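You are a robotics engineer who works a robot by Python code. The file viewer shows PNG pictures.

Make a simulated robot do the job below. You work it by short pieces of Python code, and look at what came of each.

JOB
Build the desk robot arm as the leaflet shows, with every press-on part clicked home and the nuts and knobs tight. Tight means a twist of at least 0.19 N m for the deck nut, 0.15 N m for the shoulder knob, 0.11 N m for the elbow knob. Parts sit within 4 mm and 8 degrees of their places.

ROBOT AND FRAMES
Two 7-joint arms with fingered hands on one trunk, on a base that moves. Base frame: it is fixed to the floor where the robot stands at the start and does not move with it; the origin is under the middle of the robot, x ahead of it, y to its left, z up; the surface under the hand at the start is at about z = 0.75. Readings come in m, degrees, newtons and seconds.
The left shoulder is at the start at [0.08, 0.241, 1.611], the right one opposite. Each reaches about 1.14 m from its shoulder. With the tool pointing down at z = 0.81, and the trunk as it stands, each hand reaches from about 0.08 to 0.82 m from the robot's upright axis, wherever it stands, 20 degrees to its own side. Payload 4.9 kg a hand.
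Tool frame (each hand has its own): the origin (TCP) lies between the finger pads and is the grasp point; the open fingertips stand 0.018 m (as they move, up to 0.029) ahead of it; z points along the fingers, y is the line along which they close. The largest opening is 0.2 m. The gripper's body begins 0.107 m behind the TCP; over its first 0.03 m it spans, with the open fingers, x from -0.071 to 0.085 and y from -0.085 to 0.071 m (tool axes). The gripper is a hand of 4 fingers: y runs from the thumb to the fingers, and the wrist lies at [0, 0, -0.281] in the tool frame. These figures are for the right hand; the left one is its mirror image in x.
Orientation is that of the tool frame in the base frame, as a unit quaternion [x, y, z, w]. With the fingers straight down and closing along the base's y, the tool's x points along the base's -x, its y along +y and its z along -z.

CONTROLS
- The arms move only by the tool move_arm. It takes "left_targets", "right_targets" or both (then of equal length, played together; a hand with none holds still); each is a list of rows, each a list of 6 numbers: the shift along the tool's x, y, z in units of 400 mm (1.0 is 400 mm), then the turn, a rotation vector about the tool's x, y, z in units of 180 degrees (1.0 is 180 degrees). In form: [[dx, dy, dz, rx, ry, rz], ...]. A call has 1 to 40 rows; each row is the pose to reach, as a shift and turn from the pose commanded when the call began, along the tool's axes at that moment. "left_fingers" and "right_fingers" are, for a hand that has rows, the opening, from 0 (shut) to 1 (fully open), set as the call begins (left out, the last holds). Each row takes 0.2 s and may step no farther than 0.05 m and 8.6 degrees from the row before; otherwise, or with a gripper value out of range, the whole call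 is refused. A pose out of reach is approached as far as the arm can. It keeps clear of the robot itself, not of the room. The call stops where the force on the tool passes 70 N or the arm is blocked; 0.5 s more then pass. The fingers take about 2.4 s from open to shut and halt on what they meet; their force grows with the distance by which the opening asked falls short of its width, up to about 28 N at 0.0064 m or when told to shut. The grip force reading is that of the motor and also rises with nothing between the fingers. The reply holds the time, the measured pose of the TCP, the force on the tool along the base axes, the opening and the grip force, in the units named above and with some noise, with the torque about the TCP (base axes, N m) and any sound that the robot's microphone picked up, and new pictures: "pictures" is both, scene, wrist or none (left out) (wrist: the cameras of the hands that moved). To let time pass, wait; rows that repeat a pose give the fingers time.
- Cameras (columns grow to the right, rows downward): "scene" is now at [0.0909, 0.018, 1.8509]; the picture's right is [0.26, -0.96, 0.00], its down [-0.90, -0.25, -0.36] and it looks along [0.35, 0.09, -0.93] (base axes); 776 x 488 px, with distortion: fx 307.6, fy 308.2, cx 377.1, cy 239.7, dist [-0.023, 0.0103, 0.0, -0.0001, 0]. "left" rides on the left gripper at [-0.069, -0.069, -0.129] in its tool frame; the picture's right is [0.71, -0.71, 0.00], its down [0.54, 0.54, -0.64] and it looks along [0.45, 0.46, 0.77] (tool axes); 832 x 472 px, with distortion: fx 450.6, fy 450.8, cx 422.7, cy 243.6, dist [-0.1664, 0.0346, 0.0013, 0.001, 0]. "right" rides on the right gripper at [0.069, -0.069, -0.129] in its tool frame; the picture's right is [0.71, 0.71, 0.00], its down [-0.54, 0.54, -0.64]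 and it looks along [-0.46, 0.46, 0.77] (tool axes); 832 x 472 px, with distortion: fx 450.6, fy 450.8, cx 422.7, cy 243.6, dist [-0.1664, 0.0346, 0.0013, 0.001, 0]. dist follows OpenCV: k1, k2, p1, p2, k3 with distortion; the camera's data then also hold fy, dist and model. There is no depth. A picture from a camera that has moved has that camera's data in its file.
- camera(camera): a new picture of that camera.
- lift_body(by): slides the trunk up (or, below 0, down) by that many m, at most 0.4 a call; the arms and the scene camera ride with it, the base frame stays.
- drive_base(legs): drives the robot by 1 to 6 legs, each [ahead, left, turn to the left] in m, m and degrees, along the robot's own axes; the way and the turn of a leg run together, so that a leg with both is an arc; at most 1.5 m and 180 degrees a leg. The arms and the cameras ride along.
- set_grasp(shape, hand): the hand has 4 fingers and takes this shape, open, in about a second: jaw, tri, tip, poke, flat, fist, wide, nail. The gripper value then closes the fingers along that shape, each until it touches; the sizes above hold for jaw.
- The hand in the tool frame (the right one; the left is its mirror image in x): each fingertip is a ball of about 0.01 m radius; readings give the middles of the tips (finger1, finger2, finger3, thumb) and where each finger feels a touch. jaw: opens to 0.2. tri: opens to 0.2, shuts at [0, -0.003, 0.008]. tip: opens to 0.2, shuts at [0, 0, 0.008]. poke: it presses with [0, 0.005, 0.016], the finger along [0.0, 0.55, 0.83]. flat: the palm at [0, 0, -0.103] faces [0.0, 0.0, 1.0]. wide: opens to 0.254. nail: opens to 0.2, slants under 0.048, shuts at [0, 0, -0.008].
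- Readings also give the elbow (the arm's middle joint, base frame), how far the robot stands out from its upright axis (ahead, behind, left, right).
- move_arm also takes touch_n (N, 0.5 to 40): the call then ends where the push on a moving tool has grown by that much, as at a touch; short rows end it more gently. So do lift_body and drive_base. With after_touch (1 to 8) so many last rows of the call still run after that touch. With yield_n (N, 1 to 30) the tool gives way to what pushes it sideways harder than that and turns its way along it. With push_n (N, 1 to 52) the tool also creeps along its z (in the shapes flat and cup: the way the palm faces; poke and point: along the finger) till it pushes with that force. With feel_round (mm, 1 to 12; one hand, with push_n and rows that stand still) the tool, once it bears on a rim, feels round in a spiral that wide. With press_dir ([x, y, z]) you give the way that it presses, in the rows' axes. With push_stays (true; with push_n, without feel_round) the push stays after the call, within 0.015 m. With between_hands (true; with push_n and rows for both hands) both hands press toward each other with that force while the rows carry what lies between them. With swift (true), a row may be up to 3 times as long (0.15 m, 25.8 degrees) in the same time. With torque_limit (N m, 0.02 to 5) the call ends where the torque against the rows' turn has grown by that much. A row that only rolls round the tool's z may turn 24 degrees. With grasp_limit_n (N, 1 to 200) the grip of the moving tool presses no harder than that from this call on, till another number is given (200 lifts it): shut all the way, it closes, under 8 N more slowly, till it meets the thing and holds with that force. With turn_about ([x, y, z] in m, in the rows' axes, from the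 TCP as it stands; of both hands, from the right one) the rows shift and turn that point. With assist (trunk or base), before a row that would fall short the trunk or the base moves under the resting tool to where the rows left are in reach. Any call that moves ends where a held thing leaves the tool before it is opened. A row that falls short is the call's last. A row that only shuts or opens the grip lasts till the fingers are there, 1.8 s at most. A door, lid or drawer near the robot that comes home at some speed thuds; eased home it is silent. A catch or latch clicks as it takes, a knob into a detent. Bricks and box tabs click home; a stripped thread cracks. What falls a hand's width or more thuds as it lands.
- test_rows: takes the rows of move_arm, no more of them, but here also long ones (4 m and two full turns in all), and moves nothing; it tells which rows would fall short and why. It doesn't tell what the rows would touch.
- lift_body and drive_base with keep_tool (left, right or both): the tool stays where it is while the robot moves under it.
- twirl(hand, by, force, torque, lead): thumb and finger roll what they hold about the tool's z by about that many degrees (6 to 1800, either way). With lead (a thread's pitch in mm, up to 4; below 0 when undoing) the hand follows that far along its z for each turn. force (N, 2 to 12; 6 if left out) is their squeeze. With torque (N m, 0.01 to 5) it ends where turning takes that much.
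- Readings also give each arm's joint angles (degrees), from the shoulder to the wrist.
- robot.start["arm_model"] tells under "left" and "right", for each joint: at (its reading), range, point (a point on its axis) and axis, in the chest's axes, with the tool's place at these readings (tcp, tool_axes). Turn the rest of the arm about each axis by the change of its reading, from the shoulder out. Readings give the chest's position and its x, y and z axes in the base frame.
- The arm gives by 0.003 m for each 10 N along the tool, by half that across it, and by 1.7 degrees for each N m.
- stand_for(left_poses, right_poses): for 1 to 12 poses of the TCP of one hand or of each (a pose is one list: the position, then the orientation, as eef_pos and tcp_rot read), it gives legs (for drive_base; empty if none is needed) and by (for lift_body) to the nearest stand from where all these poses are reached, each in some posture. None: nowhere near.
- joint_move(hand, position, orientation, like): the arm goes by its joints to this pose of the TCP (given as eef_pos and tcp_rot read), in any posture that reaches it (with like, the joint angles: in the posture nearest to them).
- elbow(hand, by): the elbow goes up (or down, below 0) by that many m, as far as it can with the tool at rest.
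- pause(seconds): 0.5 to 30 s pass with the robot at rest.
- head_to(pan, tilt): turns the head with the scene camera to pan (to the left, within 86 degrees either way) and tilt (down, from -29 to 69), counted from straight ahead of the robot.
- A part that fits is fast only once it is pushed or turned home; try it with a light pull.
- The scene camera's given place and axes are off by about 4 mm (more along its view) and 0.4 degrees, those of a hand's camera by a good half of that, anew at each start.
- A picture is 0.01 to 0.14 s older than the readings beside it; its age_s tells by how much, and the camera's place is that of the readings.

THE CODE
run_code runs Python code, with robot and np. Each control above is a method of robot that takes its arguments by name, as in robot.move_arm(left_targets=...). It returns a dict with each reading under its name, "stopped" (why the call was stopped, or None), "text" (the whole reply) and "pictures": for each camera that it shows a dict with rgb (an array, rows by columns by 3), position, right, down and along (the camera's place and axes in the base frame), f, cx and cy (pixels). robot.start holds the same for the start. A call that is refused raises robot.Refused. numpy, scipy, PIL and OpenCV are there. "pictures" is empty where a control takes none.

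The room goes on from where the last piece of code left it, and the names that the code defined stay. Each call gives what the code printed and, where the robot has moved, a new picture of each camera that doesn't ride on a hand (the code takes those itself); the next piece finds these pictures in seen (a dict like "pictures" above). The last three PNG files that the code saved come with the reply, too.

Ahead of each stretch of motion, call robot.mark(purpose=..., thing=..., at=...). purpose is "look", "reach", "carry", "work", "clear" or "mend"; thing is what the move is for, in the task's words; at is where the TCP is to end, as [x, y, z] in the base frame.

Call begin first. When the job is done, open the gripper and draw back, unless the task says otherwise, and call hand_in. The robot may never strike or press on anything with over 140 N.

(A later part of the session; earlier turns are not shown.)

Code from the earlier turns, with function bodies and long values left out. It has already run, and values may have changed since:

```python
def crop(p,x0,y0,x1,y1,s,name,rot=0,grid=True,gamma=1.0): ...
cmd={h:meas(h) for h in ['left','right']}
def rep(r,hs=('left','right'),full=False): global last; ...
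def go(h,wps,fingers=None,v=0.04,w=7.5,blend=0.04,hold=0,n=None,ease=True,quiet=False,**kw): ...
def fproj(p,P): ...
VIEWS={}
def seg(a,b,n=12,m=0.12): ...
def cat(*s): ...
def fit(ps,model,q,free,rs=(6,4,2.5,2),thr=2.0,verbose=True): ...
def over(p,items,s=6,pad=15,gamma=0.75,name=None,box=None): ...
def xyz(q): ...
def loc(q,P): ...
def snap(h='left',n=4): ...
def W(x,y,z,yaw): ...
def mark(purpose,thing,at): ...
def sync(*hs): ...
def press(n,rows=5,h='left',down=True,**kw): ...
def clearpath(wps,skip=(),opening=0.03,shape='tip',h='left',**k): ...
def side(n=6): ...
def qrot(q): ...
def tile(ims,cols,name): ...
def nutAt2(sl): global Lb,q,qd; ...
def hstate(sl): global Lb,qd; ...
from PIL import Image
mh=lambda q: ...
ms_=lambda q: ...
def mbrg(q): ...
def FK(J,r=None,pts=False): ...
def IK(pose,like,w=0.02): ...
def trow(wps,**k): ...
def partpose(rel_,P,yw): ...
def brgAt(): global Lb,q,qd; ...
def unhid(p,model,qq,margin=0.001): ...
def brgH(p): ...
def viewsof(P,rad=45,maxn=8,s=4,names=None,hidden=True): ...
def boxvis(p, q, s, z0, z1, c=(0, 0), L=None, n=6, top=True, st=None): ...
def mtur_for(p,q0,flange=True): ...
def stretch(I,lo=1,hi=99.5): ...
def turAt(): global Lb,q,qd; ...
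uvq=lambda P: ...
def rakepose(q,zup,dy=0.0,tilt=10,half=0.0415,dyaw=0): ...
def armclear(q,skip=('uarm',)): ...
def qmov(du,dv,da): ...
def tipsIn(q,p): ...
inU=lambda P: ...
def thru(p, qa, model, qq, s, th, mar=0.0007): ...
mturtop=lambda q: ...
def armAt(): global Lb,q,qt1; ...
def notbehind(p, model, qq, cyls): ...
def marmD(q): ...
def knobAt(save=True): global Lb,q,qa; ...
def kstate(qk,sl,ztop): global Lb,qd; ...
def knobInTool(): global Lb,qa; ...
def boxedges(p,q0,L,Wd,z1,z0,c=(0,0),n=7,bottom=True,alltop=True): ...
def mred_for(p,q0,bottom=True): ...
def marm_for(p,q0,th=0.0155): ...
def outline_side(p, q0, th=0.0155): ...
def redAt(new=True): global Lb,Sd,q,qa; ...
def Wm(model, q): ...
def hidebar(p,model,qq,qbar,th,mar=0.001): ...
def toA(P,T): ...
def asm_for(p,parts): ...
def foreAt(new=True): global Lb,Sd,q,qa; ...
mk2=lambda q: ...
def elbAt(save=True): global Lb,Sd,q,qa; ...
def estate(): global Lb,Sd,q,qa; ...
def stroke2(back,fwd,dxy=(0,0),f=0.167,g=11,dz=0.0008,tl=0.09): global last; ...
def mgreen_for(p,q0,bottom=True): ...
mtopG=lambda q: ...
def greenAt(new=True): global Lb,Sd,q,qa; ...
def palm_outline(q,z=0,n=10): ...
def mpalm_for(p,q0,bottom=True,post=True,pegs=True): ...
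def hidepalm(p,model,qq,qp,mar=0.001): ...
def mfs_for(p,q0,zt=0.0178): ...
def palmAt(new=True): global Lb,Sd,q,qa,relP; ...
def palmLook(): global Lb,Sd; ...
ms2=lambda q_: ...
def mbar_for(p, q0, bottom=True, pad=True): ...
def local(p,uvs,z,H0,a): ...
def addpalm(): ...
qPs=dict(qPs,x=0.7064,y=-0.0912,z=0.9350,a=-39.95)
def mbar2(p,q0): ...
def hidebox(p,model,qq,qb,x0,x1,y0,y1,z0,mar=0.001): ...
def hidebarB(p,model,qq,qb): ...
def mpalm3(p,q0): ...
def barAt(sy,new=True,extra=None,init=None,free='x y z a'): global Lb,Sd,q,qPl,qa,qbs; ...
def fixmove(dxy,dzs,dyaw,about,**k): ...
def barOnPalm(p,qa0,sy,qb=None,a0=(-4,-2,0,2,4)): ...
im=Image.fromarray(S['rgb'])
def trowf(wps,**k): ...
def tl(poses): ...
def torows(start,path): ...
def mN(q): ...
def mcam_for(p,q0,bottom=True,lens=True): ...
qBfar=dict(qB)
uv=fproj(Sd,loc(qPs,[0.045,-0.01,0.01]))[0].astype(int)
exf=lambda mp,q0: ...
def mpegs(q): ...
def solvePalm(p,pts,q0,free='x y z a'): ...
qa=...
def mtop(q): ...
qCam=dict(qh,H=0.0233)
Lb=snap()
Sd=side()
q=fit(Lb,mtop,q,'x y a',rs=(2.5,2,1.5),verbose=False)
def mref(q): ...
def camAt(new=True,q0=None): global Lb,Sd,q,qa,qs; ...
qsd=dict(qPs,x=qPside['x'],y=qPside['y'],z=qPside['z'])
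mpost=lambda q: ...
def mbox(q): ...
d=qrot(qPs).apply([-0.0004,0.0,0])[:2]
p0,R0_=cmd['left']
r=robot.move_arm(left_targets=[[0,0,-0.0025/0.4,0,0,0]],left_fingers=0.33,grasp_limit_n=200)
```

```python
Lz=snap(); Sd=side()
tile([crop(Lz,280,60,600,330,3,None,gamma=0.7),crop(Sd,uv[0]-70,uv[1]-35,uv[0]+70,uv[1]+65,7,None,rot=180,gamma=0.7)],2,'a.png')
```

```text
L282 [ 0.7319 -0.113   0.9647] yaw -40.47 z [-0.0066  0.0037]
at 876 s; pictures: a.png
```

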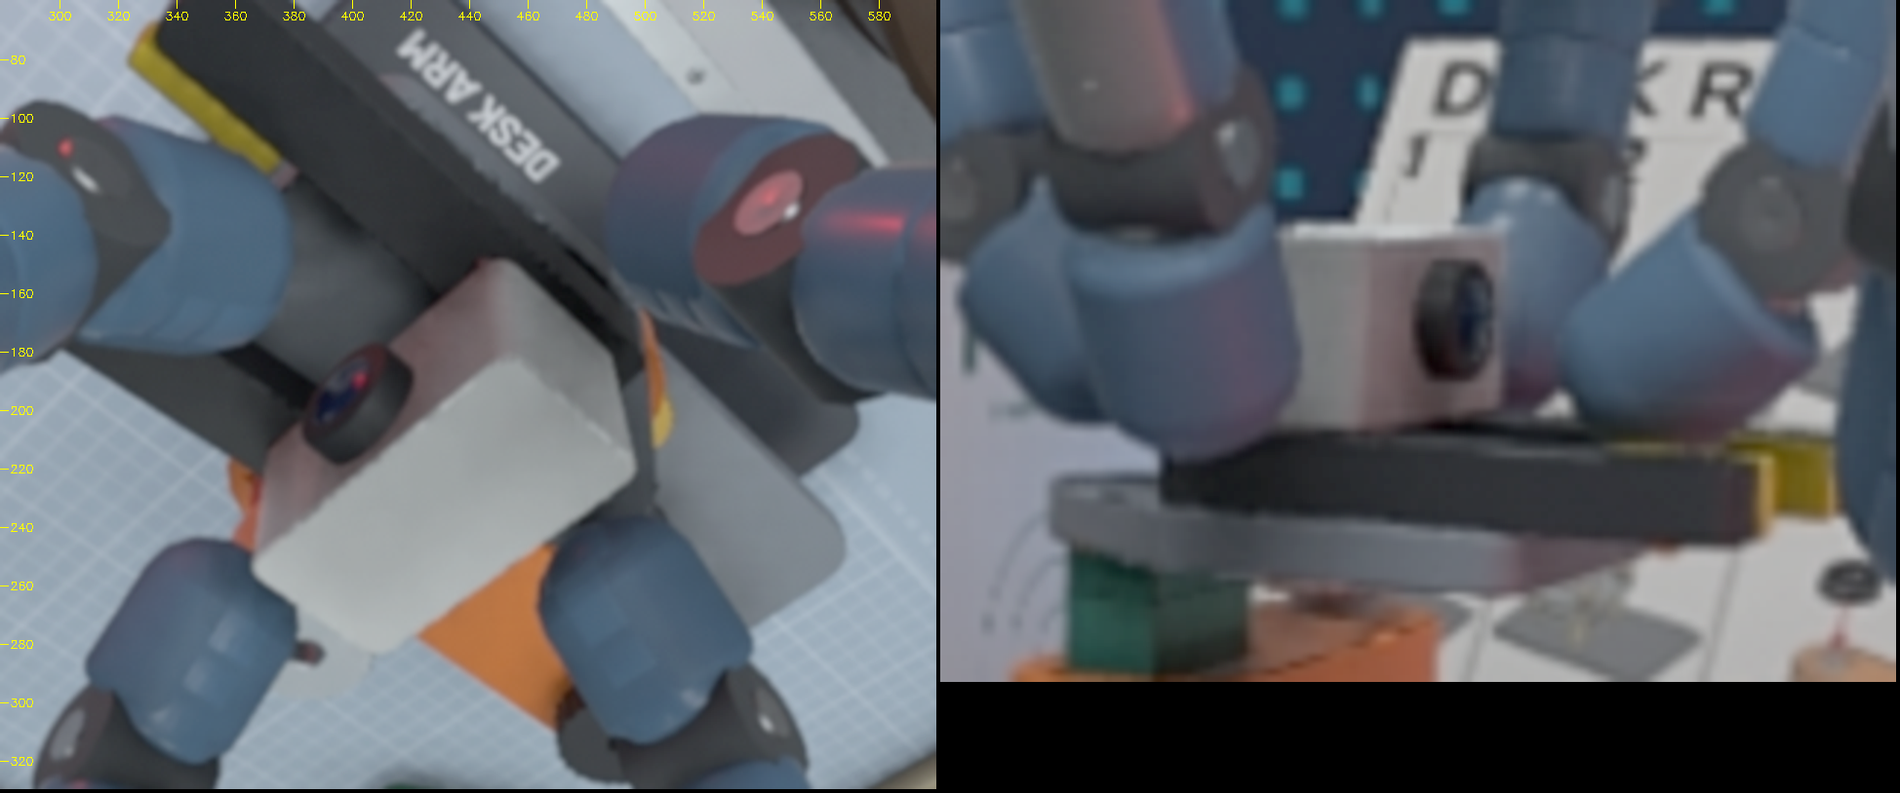

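```python
sync('left'); p0,R0_=cmd['left']
r=go('left',[(p0+[0,0,0.04],R0_),(p0+[-0.02,0.02,0.12],R0_)],fingers=1.0,v=0.025,blend=0.02)
Lz=snap(); Sd=side()
crop(Lz,200,0,660,330,3,'a.png',gamma=0.7)
im=Image.fromarray(Sd['rgb']).rotate(180); im.resize((im.width*2,im.height*2),Image.BICUBIC).save('b.png')
```

```text
t 878.8 stopped: None
left [ 0.7089 -0.0937  1.0854] yaw -40.50 z [-0.0031  0.0033 -1.    ] F [0.8, -0.5, -0.2] M [-0.01, 0.01, -0.03] open 0.1991 grip 0.0
  > left joints allow a turn about the tool's z of: [290.0, -80.0]
L283 [ 0.7101 -0.093   1.0867] yaw -40.49 z [-0.0036  0.0013]
at 879 s; pictures: scene, a.png, b.png
```

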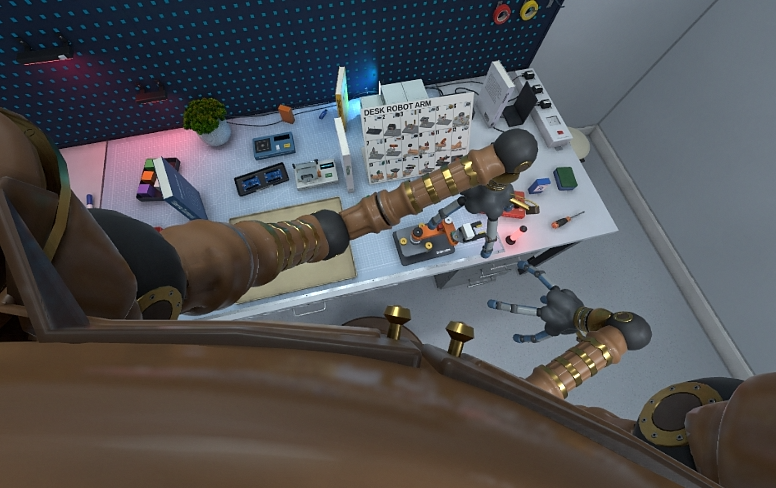

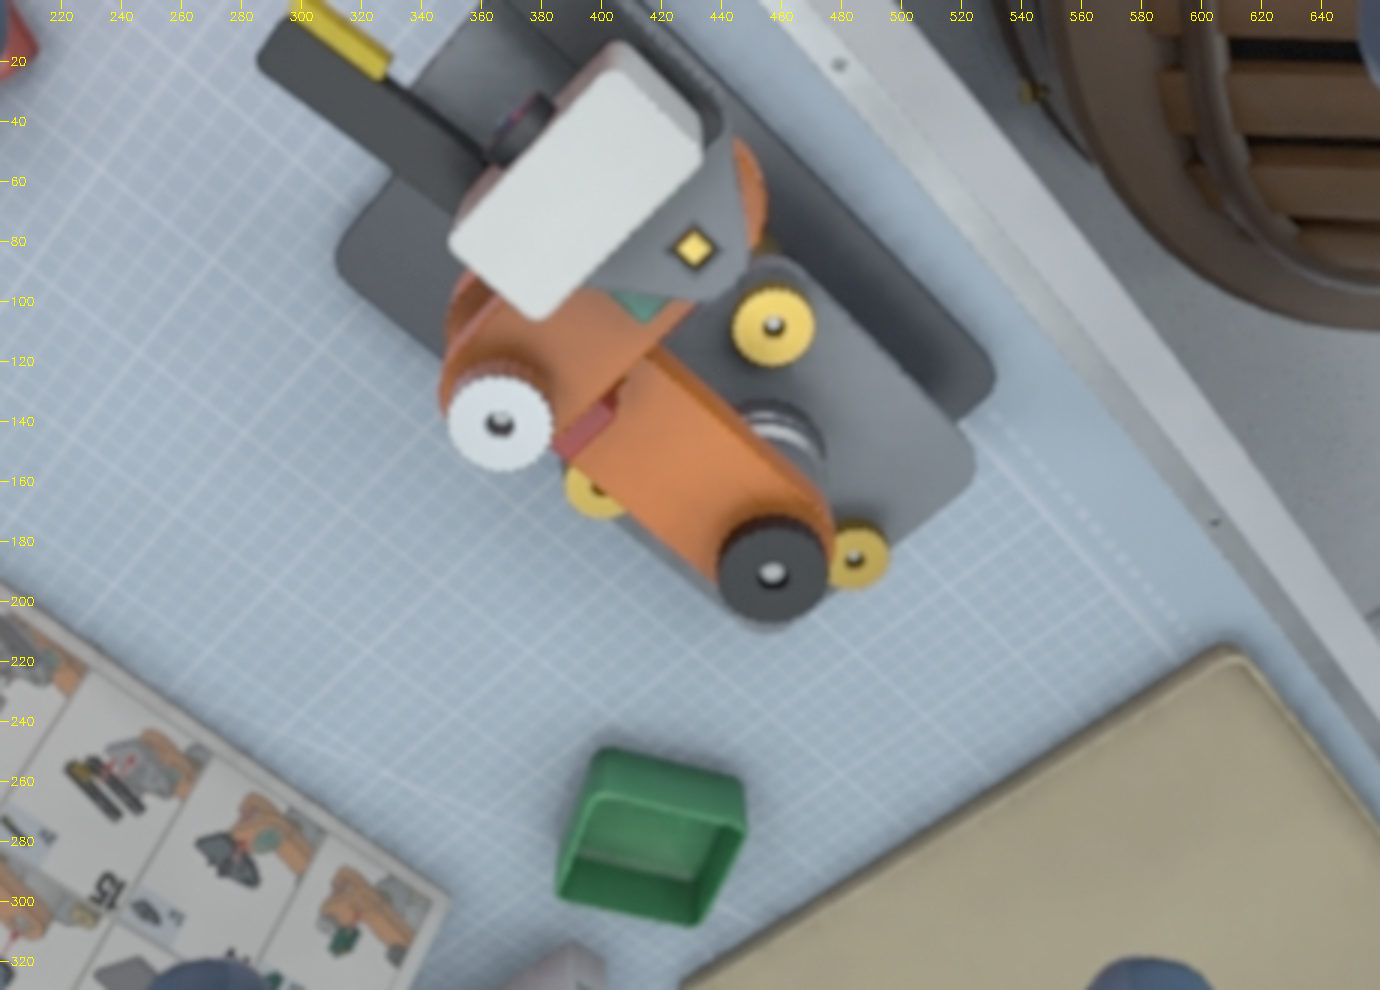

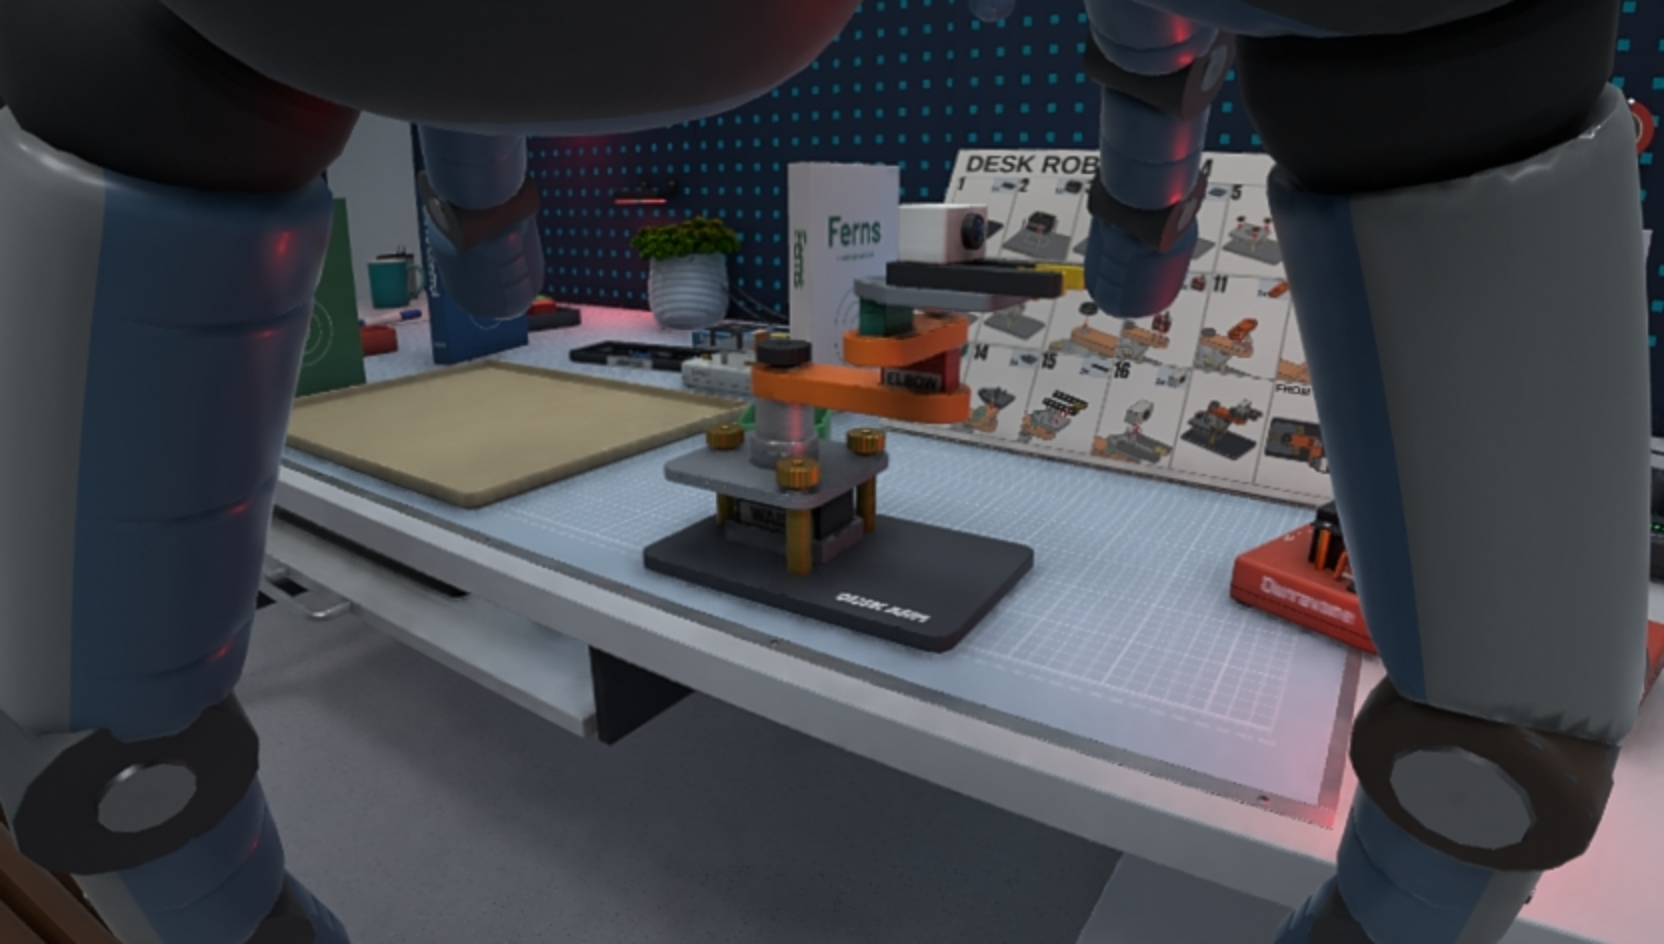

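```python
im=Image.fromarray(Sd['rgb']).rotate(180).crop((310,90,560,335)); a=np.array(im.resize((im.width*5,im.height*5),Image.BICUBIC)); 
lf=Image.fromarray(VIEWS['RB']['rgb']).rotate(180).crop((375,300,570,430)); 
tile([Image.fromarray((255*(a/255.)**0.7).astype(np.uint8)),lf.resize((lf.width*4,lf.height*4),Image.BICUBIC)],2,'a.png')
qz=solvePalm(Lz,[((0,0,-0.0005),(430.5,82.5))],qPs,'x y')
q0=dict(qCam,x=loc(qz,[0.0324,0,0])[0][0],y=loc(qz,[0.0324,0,0])[0][1],z=0.935+0.0328,a=-40,tx=0,ty=0); qcz=fit(Lz,mtop,q0,'x y a',rs=(3,2,1.5),verbose=False)
print('camera in palm',qrot(qz).inv().apply(xyz(qcz)-xyz(qz))*1000,qcz['a']-qz['a'])
H=loc(qz,[0.0237,0.0183,0.009])[0]; q0=dict(qBfar,x=H[0],y=H[1],z=H[2],a=qz['a']+3,tx=0,ty=0,holes=0)
mf=lambda q:cat(seg((0.03,0.0064,0),(0.066,0.0064,0),12,0),seg((0.0701,-0.003,0),(0.0701,0.004,0),4,0),seg((0.03,-0.0064,0),(0.046,-0.0064,0),5,0))
qf=fit(Lz,mf,q0,'x y a',rs=(3,2,1.5),verbose=False); print('far finger',qrot(qz).inv().apply(loc(qf,[[0.032,0,0],[0.07,0,0]])-xyz(qz))*1000,qf['a']-qz['a'])
over(Lz,[(mtop,qcz),(mf,qf)],s=6,box=(275,0,470,130),gamma=0.7,name='b.png')
S=robot.camera(camera='scene')['pictures']['scene']; S0=robot.start['pictures']['scene']
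tile([Image.fromarray(p['rgb']).resize((1164,732),Image.BICUBIC) for p in (S0,S)],1,'c.png')
```

```text
[0.7057, -0.091, 0.935, -39.95] [-0.  0.]
camera in palm [31.6903  0.3052 32.8   ] -0.6994328323256624
far finger [[54.4846 20.8053  9.    ]
 [92.421  23.003   9.    ]] 3.3154763475148883
at 879 s; pictures: a.png, b.png, c.png
```

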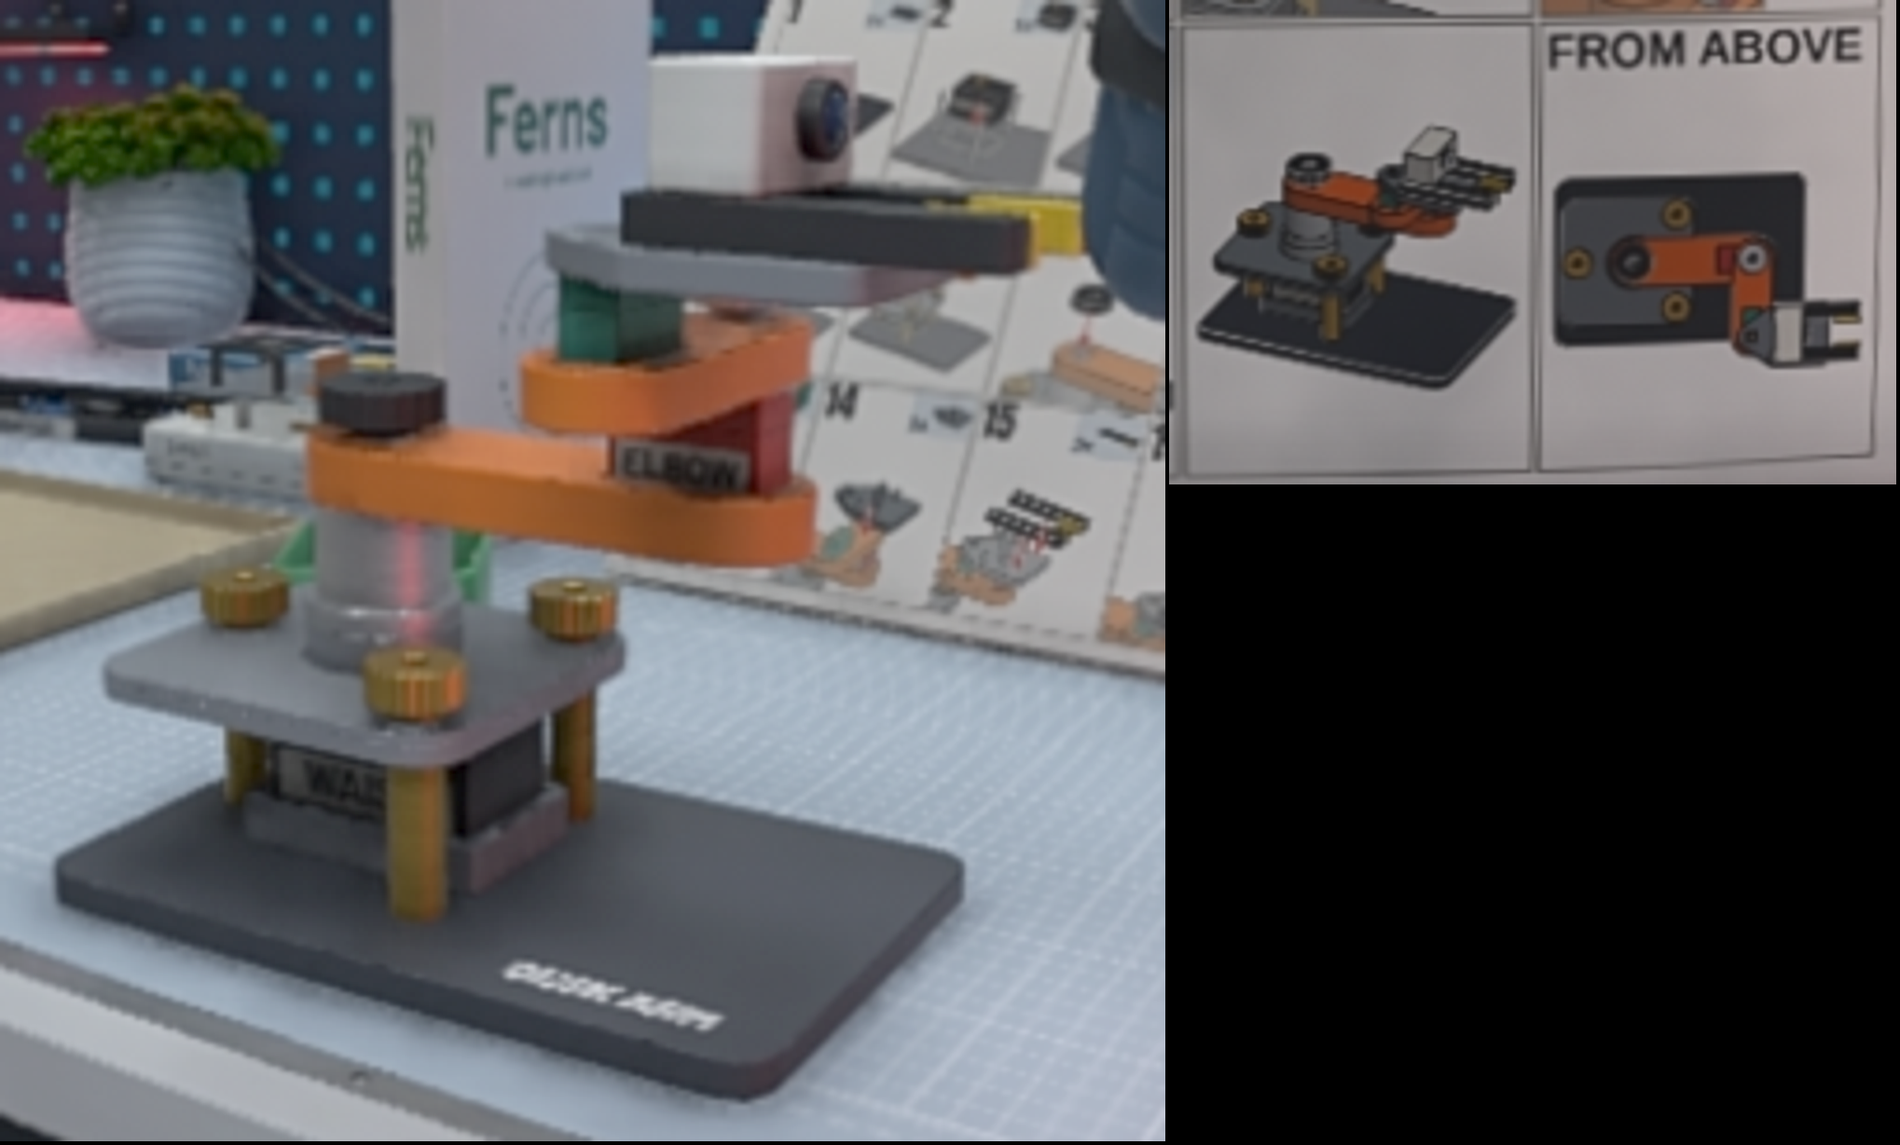

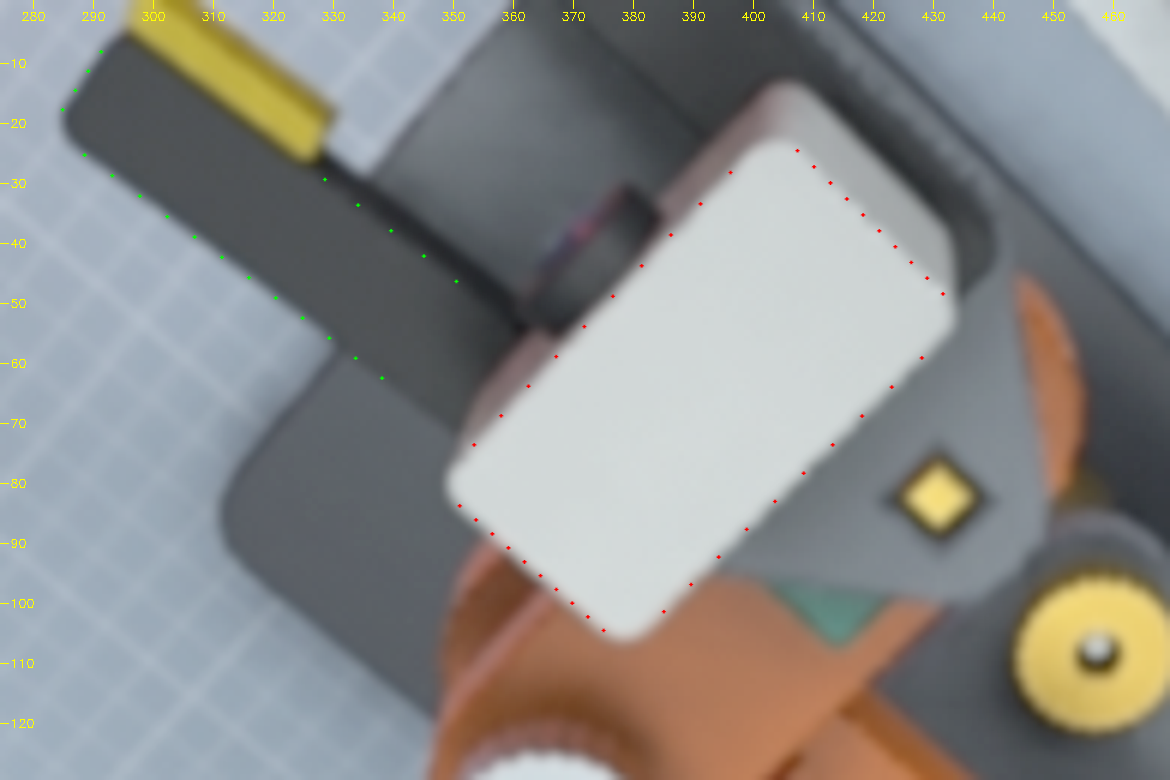

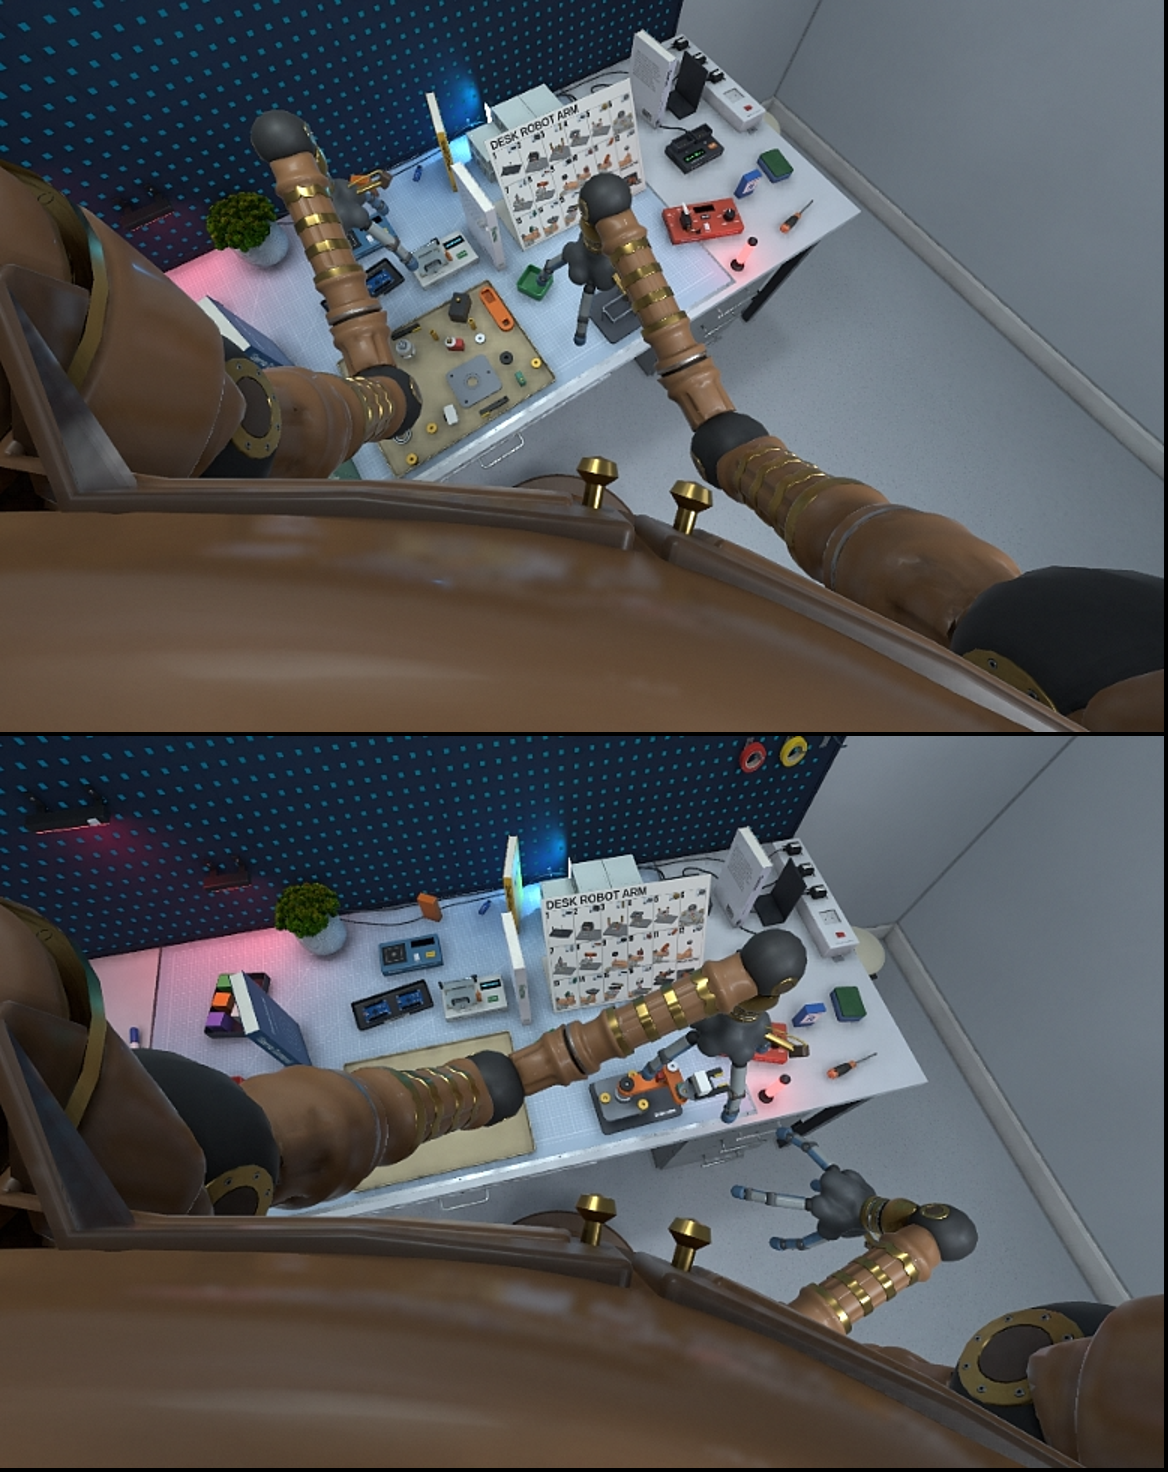

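```python
wp=[W(0.46,0.14,1.11,-40.5)]
c=clearpath(wp,opening=0.2,shape='jaw'); t_=trow(wp); print(c,t_); assert 'every row' in t_[1] and c[0][0]>40
mark('clear','desk robot arm',wp[-1][0])
r=go('left',wp); rep(r)
Sd2=side(); print('change in side view',np.abs(Sd2['rgb'][130:380,280:520].astype(float)-Sd['rgb'][130:380,280:520]).mean())
S=robot.camera(camera='scene')['pictures']['scene']
tile([crop(S,370,190,520,290,6,None,grid=False),crop(Sd2,272,137,522,382,3,None,rot=180,gamma=0.7)],2,'a.png')
```

```text
[(115, 'post'), (122, 'barF'), (122, 'barN'), (126, 'pegs')] (11, 'every row is in reach')
t 882.2 stopped: None
left [0.46   0.1399 1.1087] yaw -40.71 z [ 0.0026  0.0012 -1.    ] F [0.4, -0.2, -0.9] M [0.0, 0.0, -0.04] open 0.1991 grip 0.0
  > left joints allow a turn about the tool's z of: [320.0, -80.0]
t 882.2 stopped: None
left [0.46   0.1399 1.1087] yaw -40.71 z [ 0.0026  0.0012 -1.    ] F [0.4, -0.2, -0.9] M [0.0, 0.0, -0.04] open 0.1991 grip 0.0
right [ 0.6408 -0.357   0.9227] yaw 42.58 z [ 0.0718  0.539  -0.8393] F [0.4, -0.1, 0.1] M [-0.01, 0.0, -0.01] open 0.2 grip 0.0
  > left joints allow a turn about the tool's z of: [320.0, -80.0]
change in side view 5.955622222222222
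at 882 s; pictures: scene, a.png
```

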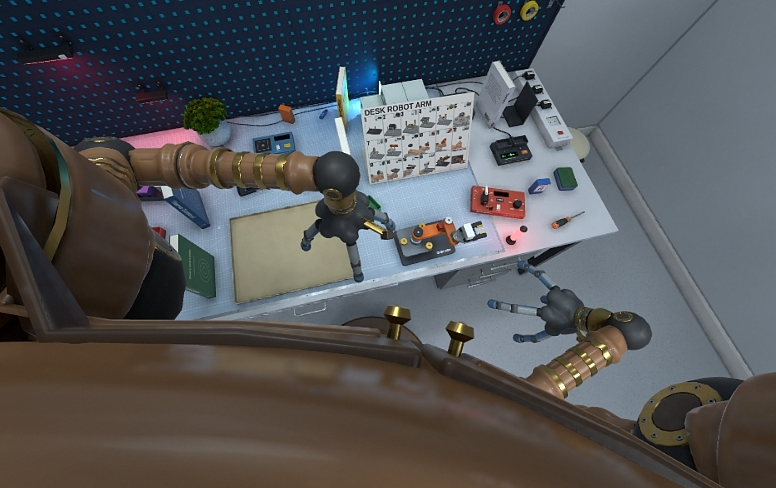

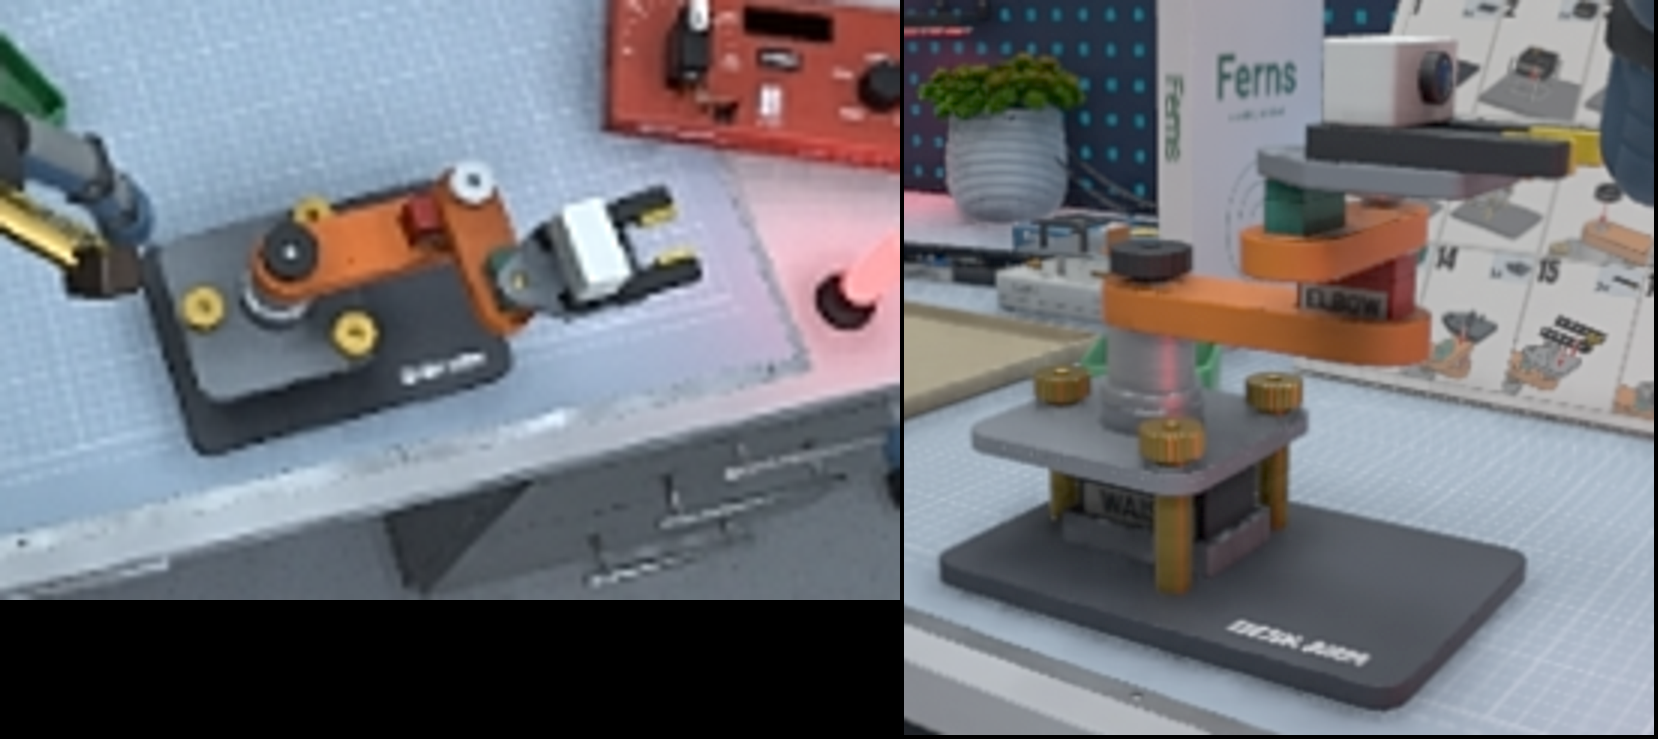

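Request:
hand_in()

```text
Handed in.
```

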